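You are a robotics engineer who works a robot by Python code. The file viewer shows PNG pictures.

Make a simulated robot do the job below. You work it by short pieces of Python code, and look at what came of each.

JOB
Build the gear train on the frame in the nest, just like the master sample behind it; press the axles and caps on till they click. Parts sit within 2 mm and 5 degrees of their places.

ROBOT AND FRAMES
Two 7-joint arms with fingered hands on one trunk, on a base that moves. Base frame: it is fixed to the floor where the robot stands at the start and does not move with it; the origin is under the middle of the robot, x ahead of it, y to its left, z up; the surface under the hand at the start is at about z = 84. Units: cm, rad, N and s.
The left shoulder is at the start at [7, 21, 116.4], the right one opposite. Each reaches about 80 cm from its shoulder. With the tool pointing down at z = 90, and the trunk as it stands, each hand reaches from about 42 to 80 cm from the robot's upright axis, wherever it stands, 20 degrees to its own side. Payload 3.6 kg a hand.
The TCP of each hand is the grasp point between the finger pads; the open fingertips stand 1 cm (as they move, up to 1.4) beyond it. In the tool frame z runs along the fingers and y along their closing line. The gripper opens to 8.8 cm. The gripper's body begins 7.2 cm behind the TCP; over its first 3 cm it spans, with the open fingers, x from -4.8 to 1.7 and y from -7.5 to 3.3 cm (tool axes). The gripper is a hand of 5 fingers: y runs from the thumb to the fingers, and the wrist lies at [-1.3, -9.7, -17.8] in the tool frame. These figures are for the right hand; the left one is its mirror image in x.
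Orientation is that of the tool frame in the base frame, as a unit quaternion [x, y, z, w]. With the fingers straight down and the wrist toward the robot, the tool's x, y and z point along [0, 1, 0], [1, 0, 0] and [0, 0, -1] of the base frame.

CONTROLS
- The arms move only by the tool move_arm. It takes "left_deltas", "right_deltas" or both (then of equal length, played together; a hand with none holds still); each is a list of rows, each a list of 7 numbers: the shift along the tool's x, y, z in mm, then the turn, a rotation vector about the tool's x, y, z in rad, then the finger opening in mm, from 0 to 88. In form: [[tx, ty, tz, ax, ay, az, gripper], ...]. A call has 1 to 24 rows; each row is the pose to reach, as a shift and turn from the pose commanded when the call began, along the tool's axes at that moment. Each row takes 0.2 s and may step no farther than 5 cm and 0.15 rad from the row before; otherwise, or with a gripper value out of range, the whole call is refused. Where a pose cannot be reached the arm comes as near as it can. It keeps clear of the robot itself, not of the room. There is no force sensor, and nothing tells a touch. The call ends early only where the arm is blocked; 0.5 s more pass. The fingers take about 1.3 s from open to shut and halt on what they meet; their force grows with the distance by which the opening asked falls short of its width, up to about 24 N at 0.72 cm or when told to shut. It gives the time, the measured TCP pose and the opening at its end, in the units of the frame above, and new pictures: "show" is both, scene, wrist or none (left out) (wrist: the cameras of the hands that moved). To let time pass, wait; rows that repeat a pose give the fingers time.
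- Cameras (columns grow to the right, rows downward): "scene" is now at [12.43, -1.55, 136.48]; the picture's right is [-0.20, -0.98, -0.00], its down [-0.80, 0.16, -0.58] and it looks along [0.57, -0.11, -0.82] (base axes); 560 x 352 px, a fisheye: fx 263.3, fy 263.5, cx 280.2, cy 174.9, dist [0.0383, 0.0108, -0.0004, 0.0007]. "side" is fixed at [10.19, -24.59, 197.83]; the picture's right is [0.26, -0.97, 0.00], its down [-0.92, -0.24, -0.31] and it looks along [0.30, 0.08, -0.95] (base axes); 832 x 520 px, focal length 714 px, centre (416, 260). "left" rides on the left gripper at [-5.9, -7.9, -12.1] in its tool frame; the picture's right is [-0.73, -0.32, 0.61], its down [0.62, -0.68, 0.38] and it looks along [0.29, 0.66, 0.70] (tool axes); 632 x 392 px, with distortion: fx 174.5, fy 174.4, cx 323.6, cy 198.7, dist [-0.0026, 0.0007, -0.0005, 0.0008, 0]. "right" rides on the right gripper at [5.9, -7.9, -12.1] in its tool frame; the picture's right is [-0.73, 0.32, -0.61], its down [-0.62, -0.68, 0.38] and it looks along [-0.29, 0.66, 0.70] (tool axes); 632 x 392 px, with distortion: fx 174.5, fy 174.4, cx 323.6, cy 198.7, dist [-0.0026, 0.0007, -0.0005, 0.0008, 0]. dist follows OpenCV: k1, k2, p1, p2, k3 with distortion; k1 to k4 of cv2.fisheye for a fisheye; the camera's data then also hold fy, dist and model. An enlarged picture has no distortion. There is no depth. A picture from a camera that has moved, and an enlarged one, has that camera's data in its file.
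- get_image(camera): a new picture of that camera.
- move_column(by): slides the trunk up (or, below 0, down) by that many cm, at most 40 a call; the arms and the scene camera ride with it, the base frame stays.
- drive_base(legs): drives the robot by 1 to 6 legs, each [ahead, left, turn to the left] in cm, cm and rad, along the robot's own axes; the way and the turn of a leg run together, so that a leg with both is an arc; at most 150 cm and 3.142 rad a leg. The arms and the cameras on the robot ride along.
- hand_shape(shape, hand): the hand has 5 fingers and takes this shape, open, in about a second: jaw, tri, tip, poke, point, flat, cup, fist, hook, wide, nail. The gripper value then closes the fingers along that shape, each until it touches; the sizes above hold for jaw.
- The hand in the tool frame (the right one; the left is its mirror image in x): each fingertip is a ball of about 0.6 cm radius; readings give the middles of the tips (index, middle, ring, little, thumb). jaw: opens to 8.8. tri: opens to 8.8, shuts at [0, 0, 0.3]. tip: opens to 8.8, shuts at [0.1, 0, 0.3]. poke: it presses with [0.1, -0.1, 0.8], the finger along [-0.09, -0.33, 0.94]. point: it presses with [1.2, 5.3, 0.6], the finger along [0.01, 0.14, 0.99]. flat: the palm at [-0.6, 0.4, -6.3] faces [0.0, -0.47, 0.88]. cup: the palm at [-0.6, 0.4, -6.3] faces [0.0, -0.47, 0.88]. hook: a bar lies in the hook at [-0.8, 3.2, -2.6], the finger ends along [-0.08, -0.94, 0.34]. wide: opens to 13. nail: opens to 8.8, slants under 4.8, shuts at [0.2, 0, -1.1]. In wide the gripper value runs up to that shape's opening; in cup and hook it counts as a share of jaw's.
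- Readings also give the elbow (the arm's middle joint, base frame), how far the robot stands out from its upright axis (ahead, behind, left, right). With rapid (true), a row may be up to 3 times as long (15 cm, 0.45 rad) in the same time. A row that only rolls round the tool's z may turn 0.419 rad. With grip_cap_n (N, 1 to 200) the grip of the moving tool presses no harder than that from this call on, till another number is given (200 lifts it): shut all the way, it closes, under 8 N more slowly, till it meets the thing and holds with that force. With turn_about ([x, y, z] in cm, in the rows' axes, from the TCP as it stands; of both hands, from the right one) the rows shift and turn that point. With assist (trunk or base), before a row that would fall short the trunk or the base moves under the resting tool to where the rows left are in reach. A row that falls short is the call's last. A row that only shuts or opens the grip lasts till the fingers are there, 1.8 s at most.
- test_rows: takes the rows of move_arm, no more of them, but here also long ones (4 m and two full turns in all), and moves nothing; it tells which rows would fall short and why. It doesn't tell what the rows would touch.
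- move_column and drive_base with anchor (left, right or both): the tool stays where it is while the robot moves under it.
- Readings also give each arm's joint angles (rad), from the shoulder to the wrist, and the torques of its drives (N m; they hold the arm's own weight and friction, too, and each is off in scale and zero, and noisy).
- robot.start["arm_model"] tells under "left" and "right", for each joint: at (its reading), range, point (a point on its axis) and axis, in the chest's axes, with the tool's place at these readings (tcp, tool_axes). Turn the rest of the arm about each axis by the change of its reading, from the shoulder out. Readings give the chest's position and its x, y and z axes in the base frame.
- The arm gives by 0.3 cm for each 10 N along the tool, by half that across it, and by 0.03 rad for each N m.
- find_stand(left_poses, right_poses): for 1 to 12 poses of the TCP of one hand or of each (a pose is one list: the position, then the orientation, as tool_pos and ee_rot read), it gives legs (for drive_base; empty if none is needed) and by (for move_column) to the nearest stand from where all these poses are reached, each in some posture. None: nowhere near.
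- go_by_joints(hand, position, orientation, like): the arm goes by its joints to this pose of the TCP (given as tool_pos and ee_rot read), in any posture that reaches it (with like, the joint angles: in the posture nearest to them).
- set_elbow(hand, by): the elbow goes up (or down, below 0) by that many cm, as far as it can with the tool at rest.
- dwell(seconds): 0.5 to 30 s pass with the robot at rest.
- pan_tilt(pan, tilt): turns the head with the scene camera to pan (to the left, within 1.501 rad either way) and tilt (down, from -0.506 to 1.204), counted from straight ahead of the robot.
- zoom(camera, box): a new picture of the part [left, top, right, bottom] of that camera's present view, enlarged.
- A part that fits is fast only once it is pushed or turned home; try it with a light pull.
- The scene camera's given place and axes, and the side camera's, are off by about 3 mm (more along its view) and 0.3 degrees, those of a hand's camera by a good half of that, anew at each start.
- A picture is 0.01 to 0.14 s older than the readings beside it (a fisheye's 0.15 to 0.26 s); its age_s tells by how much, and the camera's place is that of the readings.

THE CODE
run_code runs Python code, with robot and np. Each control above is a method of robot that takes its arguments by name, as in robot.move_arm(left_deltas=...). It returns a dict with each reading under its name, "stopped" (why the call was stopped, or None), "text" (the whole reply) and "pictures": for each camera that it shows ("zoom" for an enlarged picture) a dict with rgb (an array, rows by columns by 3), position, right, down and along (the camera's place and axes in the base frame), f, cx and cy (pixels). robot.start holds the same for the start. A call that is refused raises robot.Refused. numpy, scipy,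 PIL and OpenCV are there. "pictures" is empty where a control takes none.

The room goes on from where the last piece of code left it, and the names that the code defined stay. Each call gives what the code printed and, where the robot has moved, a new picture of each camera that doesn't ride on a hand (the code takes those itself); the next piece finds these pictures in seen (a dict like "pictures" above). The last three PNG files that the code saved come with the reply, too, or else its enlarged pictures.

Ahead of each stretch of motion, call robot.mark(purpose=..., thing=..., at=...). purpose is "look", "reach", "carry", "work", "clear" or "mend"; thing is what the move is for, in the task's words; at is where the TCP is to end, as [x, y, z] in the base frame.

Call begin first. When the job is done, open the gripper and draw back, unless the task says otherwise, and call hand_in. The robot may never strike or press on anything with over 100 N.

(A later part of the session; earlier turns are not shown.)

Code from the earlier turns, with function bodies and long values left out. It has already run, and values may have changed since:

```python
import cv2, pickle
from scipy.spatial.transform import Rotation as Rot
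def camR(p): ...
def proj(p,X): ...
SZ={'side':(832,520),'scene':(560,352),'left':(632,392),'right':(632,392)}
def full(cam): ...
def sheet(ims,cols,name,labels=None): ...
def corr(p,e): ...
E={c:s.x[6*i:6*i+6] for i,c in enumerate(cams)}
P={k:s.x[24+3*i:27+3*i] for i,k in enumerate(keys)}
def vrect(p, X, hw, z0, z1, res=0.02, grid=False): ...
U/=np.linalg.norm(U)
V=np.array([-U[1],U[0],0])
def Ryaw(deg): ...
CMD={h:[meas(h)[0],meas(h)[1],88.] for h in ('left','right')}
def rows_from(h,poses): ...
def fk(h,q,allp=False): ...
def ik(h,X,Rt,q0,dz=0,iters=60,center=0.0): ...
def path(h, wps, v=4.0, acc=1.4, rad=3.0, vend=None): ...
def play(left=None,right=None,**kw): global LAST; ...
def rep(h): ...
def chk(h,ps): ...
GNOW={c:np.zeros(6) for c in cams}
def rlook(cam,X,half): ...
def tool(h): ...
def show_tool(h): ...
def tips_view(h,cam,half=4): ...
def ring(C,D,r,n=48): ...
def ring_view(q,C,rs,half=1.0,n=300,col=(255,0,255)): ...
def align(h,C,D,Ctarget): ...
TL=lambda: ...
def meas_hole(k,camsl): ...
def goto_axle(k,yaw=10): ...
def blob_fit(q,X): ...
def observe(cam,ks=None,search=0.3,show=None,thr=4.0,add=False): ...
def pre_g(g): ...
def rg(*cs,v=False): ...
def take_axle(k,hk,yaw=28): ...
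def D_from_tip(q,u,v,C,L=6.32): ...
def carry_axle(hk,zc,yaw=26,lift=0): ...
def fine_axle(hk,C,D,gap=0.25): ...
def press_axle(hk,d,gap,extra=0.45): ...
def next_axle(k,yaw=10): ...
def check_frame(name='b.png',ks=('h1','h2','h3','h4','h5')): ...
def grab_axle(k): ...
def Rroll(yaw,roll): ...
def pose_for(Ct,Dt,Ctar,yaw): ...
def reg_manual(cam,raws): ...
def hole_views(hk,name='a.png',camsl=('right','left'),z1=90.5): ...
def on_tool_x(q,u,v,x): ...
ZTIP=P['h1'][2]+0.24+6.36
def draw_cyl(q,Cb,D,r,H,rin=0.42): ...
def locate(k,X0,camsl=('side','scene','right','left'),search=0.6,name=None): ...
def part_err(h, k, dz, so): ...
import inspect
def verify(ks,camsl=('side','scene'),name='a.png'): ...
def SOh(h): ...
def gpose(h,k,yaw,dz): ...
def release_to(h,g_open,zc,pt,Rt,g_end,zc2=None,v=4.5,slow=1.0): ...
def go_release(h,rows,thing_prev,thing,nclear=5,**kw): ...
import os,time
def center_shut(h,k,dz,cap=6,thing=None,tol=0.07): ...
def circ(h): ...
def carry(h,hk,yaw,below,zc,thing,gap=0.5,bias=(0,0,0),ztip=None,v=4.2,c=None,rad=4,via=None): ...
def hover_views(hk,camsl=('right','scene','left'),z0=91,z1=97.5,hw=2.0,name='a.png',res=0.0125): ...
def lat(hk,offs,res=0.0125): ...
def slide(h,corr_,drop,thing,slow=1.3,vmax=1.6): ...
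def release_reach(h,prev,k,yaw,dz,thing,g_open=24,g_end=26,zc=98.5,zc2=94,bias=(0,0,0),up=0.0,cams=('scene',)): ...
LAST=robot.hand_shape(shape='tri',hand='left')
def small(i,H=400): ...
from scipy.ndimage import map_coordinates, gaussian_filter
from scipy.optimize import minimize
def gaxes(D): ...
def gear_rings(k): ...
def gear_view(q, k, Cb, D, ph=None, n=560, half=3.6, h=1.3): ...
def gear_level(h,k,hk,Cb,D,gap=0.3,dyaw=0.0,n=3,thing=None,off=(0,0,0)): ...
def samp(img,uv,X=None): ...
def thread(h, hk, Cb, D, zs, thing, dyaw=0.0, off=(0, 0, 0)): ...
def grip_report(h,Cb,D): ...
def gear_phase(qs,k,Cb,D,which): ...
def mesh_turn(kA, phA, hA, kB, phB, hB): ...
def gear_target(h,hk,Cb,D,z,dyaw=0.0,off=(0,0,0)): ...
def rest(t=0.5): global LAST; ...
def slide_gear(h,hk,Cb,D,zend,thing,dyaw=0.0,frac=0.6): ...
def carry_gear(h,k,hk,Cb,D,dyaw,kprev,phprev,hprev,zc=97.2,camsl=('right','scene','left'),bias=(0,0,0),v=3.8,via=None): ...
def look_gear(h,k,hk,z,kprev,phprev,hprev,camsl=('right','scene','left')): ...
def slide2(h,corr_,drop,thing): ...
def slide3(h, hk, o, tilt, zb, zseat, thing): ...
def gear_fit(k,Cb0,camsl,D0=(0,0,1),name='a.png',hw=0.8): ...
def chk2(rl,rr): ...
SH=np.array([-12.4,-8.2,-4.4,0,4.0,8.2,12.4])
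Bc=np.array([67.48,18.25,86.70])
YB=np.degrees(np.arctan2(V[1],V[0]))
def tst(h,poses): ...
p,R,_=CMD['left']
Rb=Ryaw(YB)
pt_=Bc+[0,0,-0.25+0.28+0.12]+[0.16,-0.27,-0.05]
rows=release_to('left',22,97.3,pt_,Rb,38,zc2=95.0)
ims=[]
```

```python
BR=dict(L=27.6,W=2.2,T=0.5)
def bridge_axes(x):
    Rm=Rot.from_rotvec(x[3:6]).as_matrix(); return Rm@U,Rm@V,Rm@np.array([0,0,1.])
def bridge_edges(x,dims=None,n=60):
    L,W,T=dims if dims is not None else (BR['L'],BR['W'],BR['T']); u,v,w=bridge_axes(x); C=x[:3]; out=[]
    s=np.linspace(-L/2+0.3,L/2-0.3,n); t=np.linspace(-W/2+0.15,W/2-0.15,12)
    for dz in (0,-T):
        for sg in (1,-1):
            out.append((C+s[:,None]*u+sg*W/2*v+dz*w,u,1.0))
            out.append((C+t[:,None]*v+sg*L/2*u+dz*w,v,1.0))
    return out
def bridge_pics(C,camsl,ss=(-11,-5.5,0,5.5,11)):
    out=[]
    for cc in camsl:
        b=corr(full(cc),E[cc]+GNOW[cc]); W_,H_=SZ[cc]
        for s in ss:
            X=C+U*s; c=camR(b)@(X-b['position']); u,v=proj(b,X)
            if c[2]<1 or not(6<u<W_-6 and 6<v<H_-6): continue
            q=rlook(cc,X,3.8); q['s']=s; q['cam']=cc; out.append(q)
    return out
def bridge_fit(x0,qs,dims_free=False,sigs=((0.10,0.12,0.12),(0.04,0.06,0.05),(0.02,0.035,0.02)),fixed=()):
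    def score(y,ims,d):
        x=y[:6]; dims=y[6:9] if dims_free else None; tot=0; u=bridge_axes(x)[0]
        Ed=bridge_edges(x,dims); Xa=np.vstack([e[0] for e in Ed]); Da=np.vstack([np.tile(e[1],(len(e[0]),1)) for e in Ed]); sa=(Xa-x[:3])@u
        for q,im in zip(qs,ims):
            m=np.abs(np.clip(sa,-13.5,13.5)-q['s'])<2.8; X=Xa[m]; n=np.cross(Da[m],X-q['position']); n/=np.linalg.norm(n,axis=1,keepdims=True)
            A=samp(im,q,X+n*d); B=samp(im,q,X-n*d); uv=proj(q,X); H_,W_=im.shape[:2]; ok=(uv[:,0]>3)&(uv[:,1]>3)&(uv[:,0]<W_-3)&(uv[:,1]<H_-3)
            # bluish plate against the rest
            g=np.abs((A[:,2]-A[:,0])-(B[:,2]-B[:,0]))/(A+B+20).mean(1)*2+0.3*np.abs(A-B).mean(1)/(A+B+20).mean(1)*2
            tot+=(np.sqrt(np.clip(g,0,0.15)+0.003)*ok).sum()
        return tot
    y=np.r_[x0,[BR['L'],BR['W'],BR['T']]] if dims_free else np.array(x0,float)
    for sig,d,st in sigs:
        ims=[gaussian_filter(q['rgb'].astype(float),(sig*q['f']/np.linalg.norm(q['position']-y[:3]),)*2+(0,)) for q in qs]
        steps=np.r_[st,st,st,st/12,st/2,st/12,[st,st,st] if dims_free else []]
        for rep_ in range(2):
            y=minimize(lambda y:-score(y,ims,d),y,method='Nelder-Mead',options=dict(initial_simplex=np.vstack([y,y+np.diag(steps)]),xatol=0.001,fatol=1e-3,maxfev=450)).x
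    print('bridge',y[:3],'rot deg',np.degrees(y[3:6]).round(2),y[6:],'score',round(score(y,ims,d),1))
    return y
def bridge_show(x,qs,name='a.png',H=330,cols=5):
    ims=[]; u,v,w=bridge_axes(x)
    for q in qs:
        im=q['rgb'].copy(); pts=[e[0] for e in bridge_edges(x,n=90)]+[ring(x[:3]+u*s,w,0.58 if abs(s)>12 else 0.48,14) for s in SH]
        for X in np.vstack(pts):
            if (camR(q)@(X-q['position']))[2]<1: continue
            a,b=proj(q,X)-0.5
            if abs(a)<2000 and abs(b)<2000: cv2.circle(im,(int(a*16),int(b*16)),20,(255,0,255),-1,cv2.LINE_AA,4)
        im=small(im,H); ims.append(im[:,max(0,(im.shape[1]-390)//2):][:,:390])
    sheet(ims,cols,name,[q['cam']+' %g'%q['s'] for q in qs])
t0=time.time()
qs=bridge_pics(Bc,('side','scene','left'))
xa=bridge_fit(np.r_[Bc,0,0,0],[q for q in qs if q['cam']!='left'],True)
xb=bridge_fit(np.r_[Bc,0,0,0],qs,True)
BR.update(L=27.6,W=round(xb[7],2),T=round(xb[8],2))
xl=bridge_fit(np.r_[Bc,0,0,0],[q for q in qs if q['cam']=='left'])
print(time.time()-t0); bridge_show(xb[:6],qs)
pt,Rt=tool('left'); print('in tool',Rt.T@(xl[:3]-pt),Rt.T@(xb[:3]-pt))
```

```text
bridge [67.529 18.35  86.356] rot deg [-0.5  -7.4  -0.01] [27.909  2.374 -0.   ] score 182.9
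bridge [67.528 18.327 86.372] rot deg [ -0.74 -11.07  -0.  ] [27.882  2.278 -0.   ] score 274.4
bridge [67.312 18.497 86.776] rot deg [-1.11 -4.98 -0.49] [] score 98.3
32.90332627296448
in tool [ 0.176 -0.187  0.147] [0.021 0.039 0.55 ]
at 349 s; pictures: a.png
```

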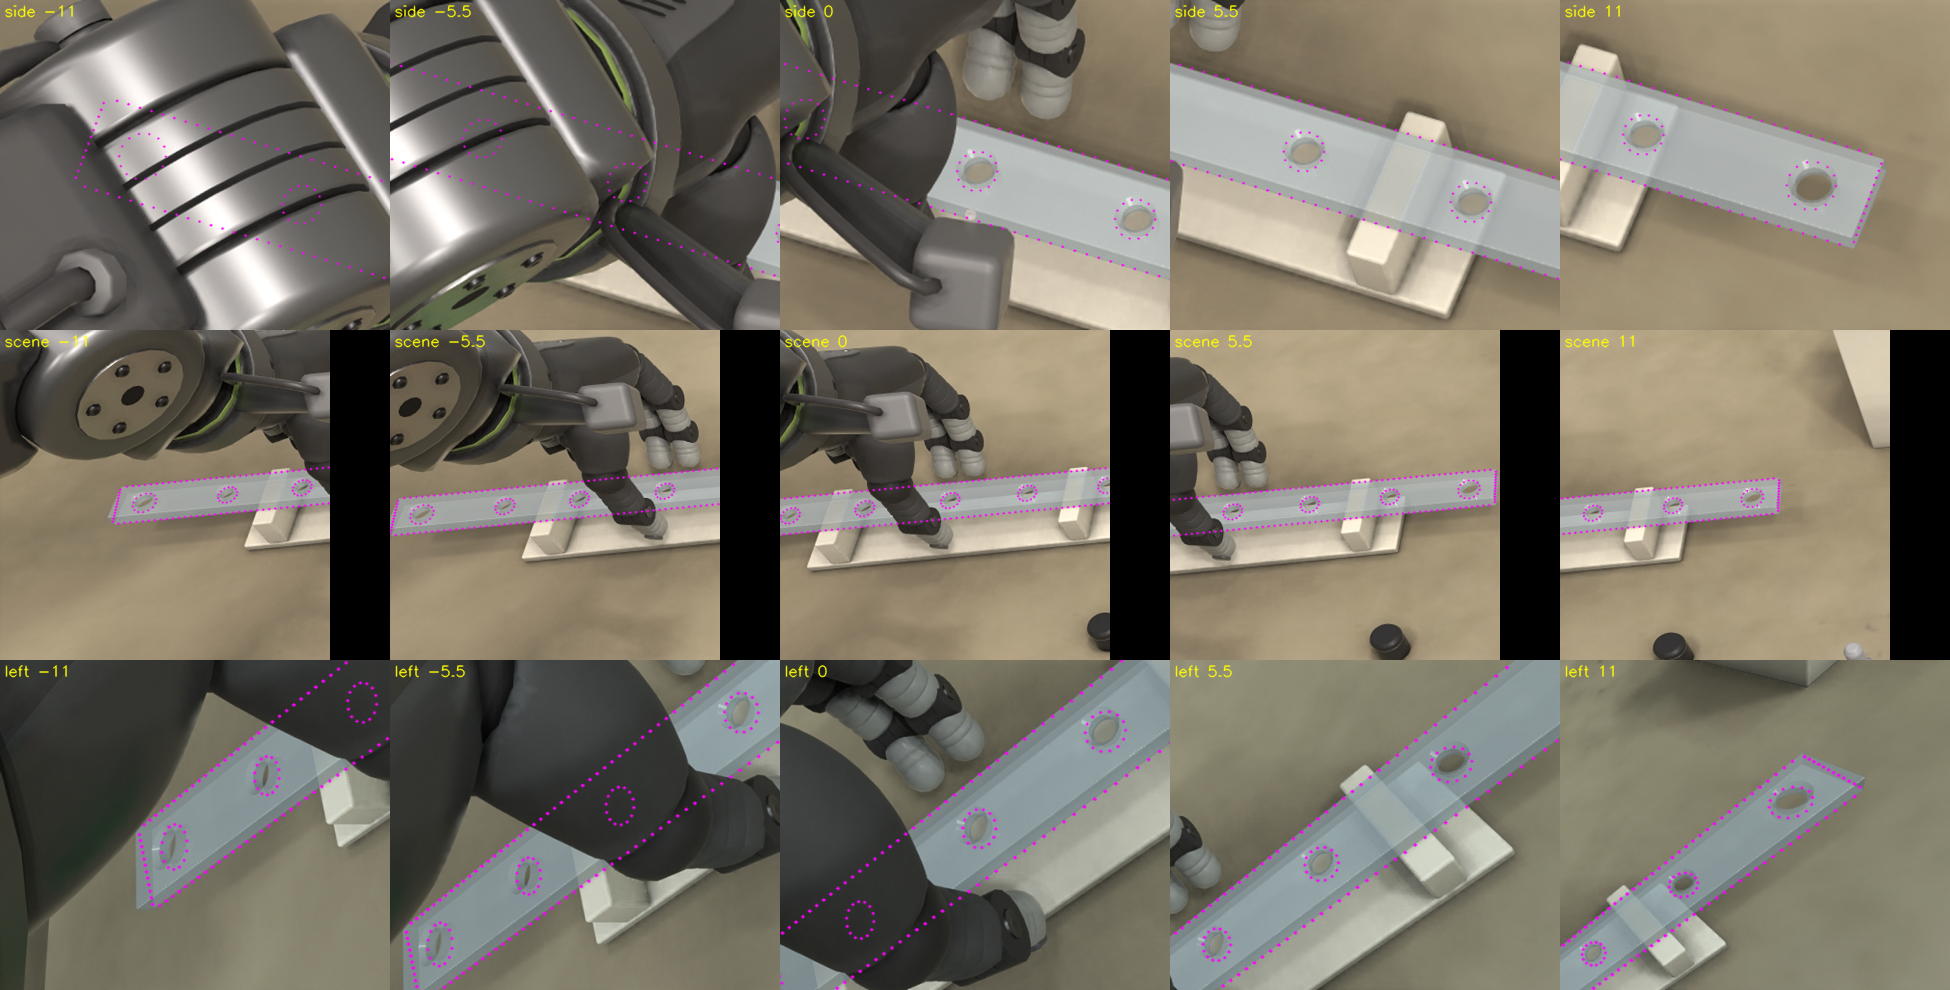

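```python
BR.update(L=27.6,W=2.18,T=0.5)
p,R,g=CMD['left']; pl=p+R@np.array([0.02,0.06,0.22]); R=Rot.from_euler('z',0.3,degrees=True).as_matrix()@R
robot.mark(purpose='reach',thing='bridge plate',at=pl.tolist())
play(left=[(pl,R,g),(pl,R,0)],grip_cap_n=8); rest()
print(LAST['left_fingertips'],LAST['left_opening'])
rg('scene','left','side'); pt,Rt=show_tool('left')
sheet([small(tips_view('left',c,3),600) for c in ('left','scene')],2,'b.png')
Bc=np.array([67.53,18.28,86.62])
qs=bridge_pics(Bc,('side','scene','left'))
xb=bridge_fit(np.r_[Bc,0,0,0],qs,sigs=((0.04,0.06,0.05),(0.02,0.035,0.02)))
bridge_show(xb[:6],qs); print('in tool',Rt.T@(xb[:3]-pt))
```

```text
left t 351.2 pos [67.54 18.21 86.48] err [-0.161  0.214 -0.1  ] rot err [ 0.     0.    -0.002] open 1.75 q [ 1.57  0.83 -1.94  1.38  1.18 -0.67  0.76] chest z 115.42
[[-0.81, 1.33, 0.32], [0.77, 1.5, 0.31], [2.08, -0.64, -5.28], [2.97, -0.64, -5.76], [-0.04, -1.56, 0.28]] 1.65
left cam-tool [67.616 18.282 86.563] minus cmd [-0.085  0.285 -0.017] minus reading [0.076 0.062 0.083] rot [ 0.002 -0.002 -0.002]
bridge [67.552 18.316 86.655] rot deg [ 0.33  1.28 -1.76] [] score 221.2
in tool [ 0.031 -0.066 -0.093]
at 352 s; pictures: scene, side, b.png, a.png
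```

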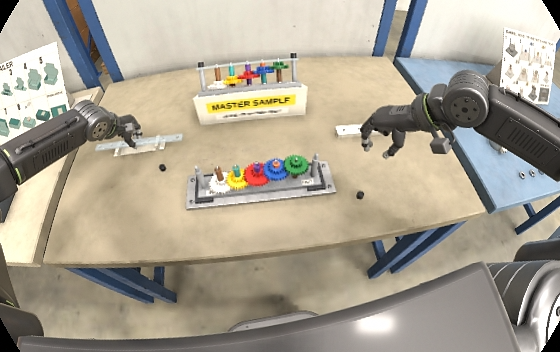

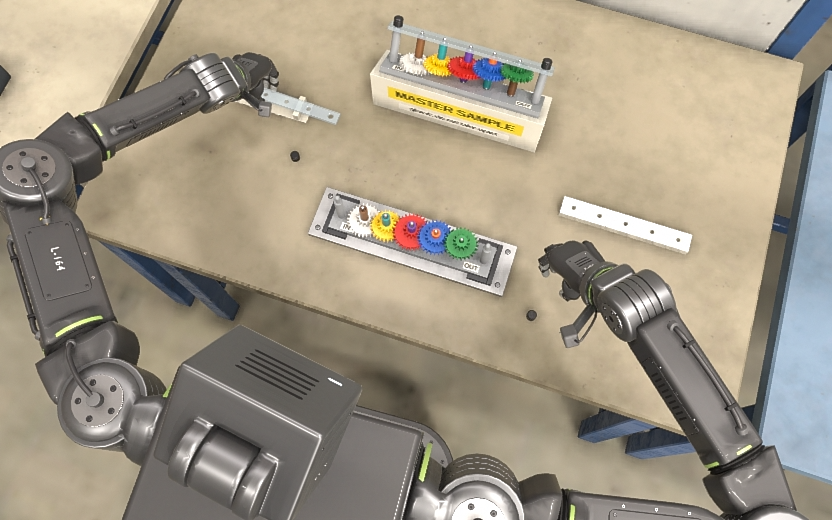

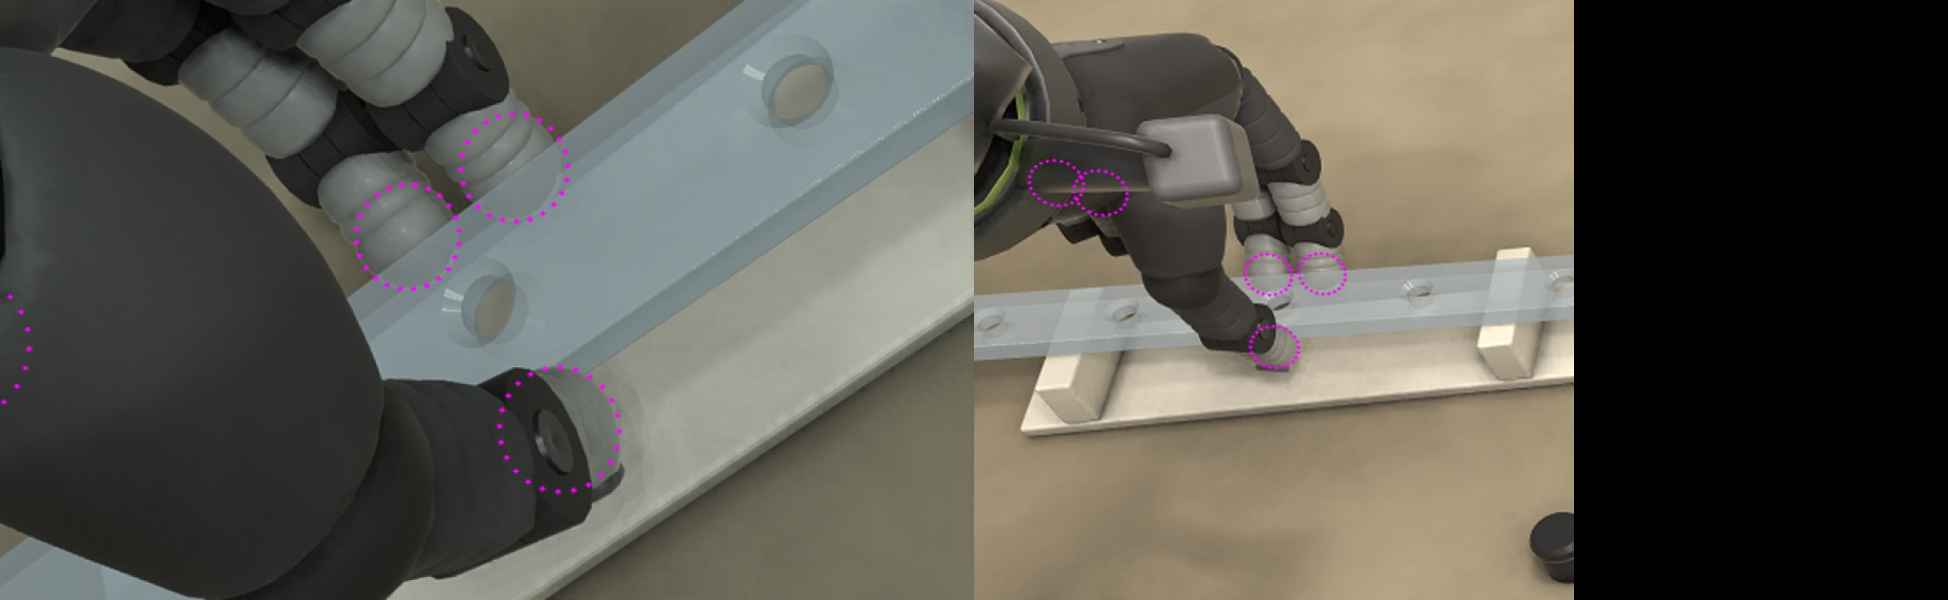

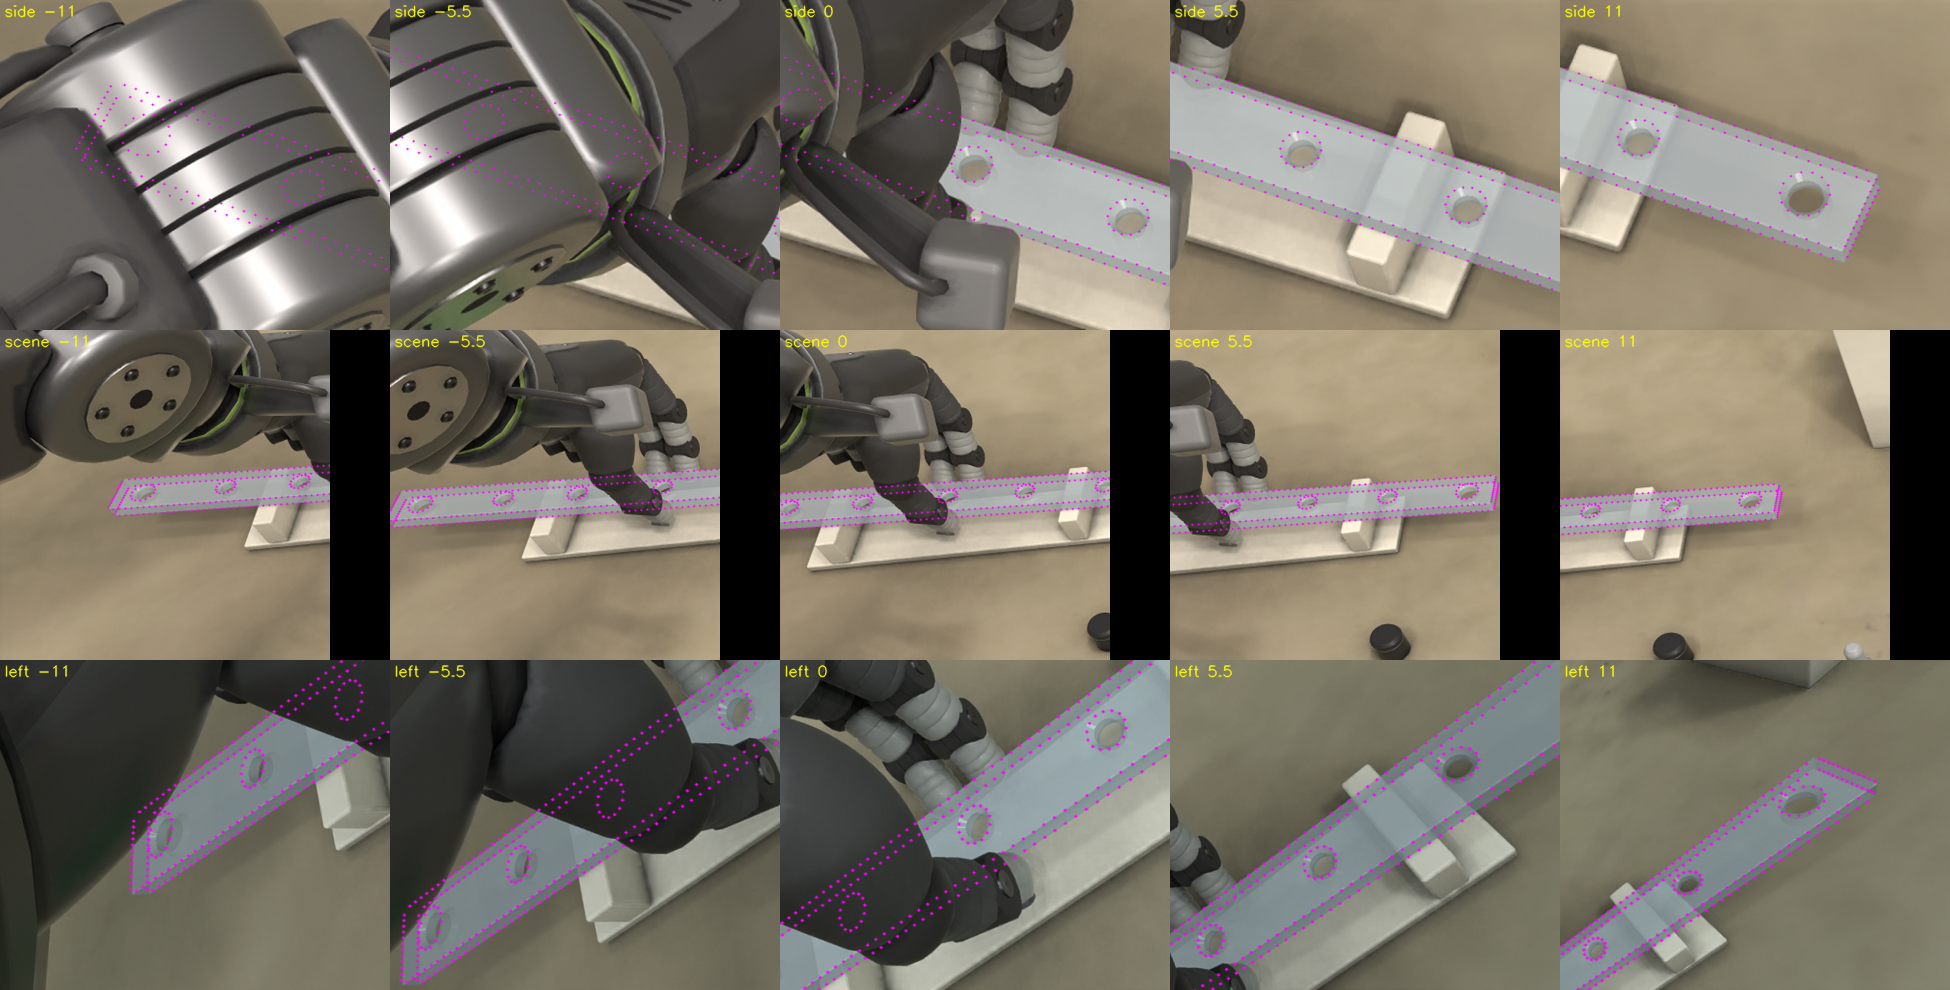

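```python
FC=np.r_[(P['p0'][:2]+P['p6'][:2])/2,0]; print(FC,P['h3'])
def bridge_target(x,ztop,off=(0,0,0),frac=(1,1,1)):
    p,R=tool('left'); Rc=Rot.from_rotvec(-x[3:6]*np.array(frac)).as_matrix()
    return CMD['left'][0]+(np.r_[FC[:2],ztop]+off+Rc@(p-x[:3])-p),Rc@CMD['left'][1]
pb,Rb=bridge_target(xb,96.1,frac=(0,0,1))
p,R,g=CMD['left']
rows=path('left',[(np.r_[p[:2],97.2],R,0),(np.r_[pb[:2],97.2],Rb,0),(pb,Rb,0)],v=3.0,acc=0.6,rad=4.0); print(len(rows))
robot.mark(purpose='carry',thing='bridge plate to the frame',at=pb.tolist())
if chk('left',rows): play(left=rows); rest()
print(LAST['left_fingertips'],LAST['left_opening'])
rg('scene','left','right','side',v=True); pt,Rt=show_tool('left')
x0=np.r_[FC[:2],96.1,0,0,0]
qs=bridge_pics(x0[:3],('side','scene','left','right'))
bridge_show(x0,qs)
```

```text
[ 48.497 -13.568   0.   ] [ 48.497 -13.567  86.327]
21
left t 357.1 pos [ 48.61 -13.62  96.12] err [-0.038  0.266  0.095] rot err [-0.004 -0.001 -0.001] open 1.65 q [ 2.03  0.19 -2.06  2.03  1.14 -1.19  1.95] chest z 115.37
[[-0.81, 1.33, 0.32], [0.68, 1.5, 0.29], [2.07, -0.45, -5.56], [3.05, -0.37, -5.9], [-0.04, -1.56, 0.28]] 1.65
scene reg ['b1', 'b2', 'b3', 'b4', 'capA', 'capB'] G world [-0.011 -0.    -0.018] [ 0.021  0.014 -0.033] max 0.01
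left reg ['b4'] G world [-0.064 -0.039  0.015] [-0.028  0.04  -0.022] max 0.011
right reg ['b3', 'b4', 'capB'] G world [-0.005 -0.015 -0.006] [-0.011  0.011 -0.018] max 0.016
side reg ['b3', 'b4', 'capB'] G world [ 0. -0.  0.] [-0. -0.  0.] max 0.024
left cam-tool [ 48.489 -13.551  96.052] minus cmd [-0.159  0.335  0.027] minus reading [-0.001  0.079  0.022] rot [-0.003 -0.002 -0.002]
at 358 s; pictures: scene, side, a.png
```

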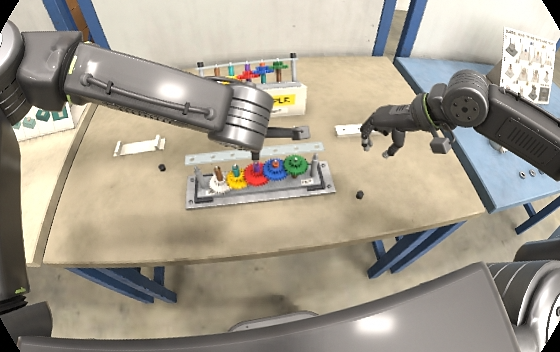

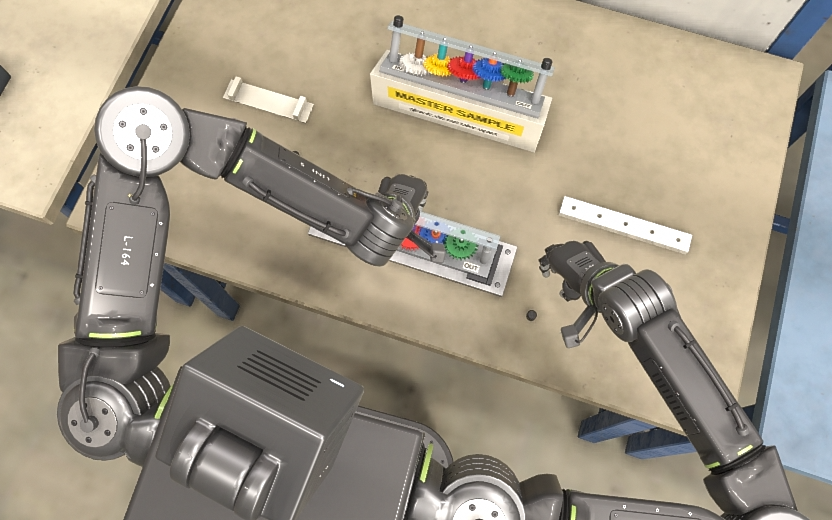

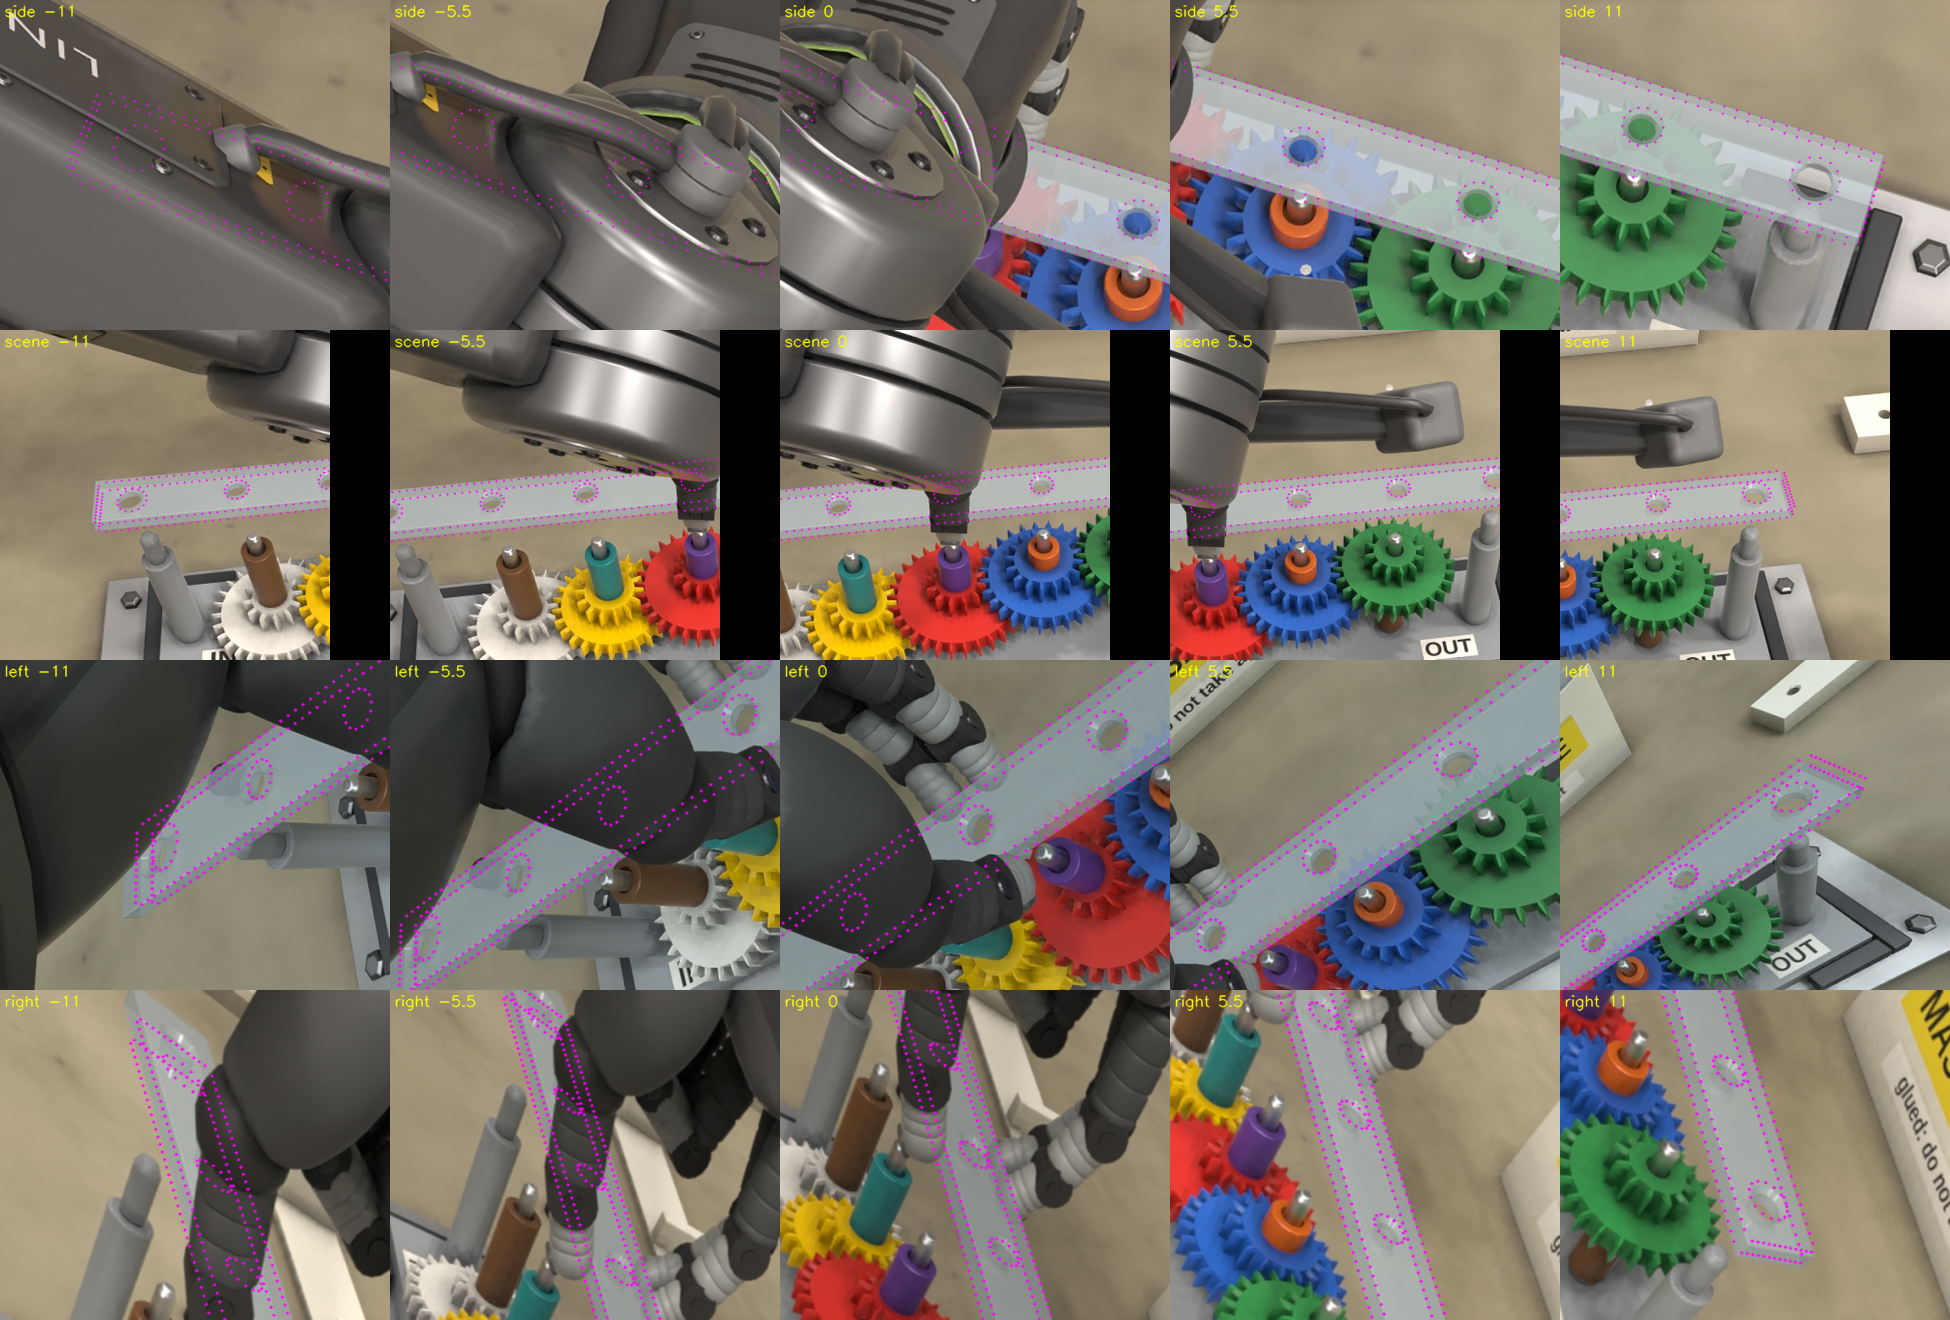

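```python
def tips_check(camsl=('scene','right','side','left'),name='b.png',ks=('p0','h1','h2','h3','h4','h5','p6'),z0=91,z1=95,hw=1.3,res=0.01):
    ims=[]
    for cc in camsl:
        for k in ks:
            X=np.r_[P[k][:2],93.0]
            try:
                q=rlook(cc,X,2.6); im=q['rgb'].copy()
                if k[0]=='p': pts=np.vstack([ring(np.r_[X[:2],92.25],np.array([0,0,1.]),0.7,20),ring(np.r_[X[:2],93.5],np.array([0,0,1.]),0.4,12),ring(np.r_[X[:2],93.75],np.array([0,0,1.]),0.22,8)])
                else: pts=np.vstack([ring(np.r_[X[:2],ZTIP-0.17],np.array([0,0,1.]),0.3,10),ring(np.r_[X[:2],ZTIP],np.array([0,0,1.]),0.15,6)])
                for Y in pts:
                    a,b=proj(q,Y)-0.5; cv2.circle(im,(int(a*16),int(b*16)),12,(255,0,255),-1,cv2.LINE_AA,4)
                q['rgb']=im; ims.append(vrect(q,X,hw,z0,z1,res,True))
            except Exception as e: ims.append(np.zeros((int((z1-z0)/res),int(2*hw/res),3),np.uint8))
    sheet(ims,len(ks),name)
tips_check()
q3=[q for q in qs if q['cam'] in('scene','right') or (q['cam']=='side' and q['s']>0)]
xb=bridge_fit(x0+[0,0.05,0.05,0.008,0,0],q3)
bridge_show(xb,qs)
def bridge_report(x):
    u,v,w=bridge_axes(x)
    for k,s in (('p0',-12.4),('h3',0),('p6',12.4)): X=x[:3]+u*s-w*0.5; print('  hole bottom',k,(X[:2]-P[k][:2]).round(3),'z',X[2].round(2))
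    pt,Rt=tool('left'); print('  in tool',Rt.T@(x[:3]-pt))
bridge_report(xb)
```

```text
bridge [ 48.244 -13.568  96.321] rot deg [  0.54 -25.49   0.77] [] score 177.3
  hole bottom p0 [-0.301  0.011] z 96.28
  hole bottom h3 [-0.038  0.005] z 95.87
  hole bottom p6 [ 0.224 -0.   ] z 95.46
  in tool [-0.025 -0.244 -0.27 ]
at 358 s; pictures: b.png, a.png
```

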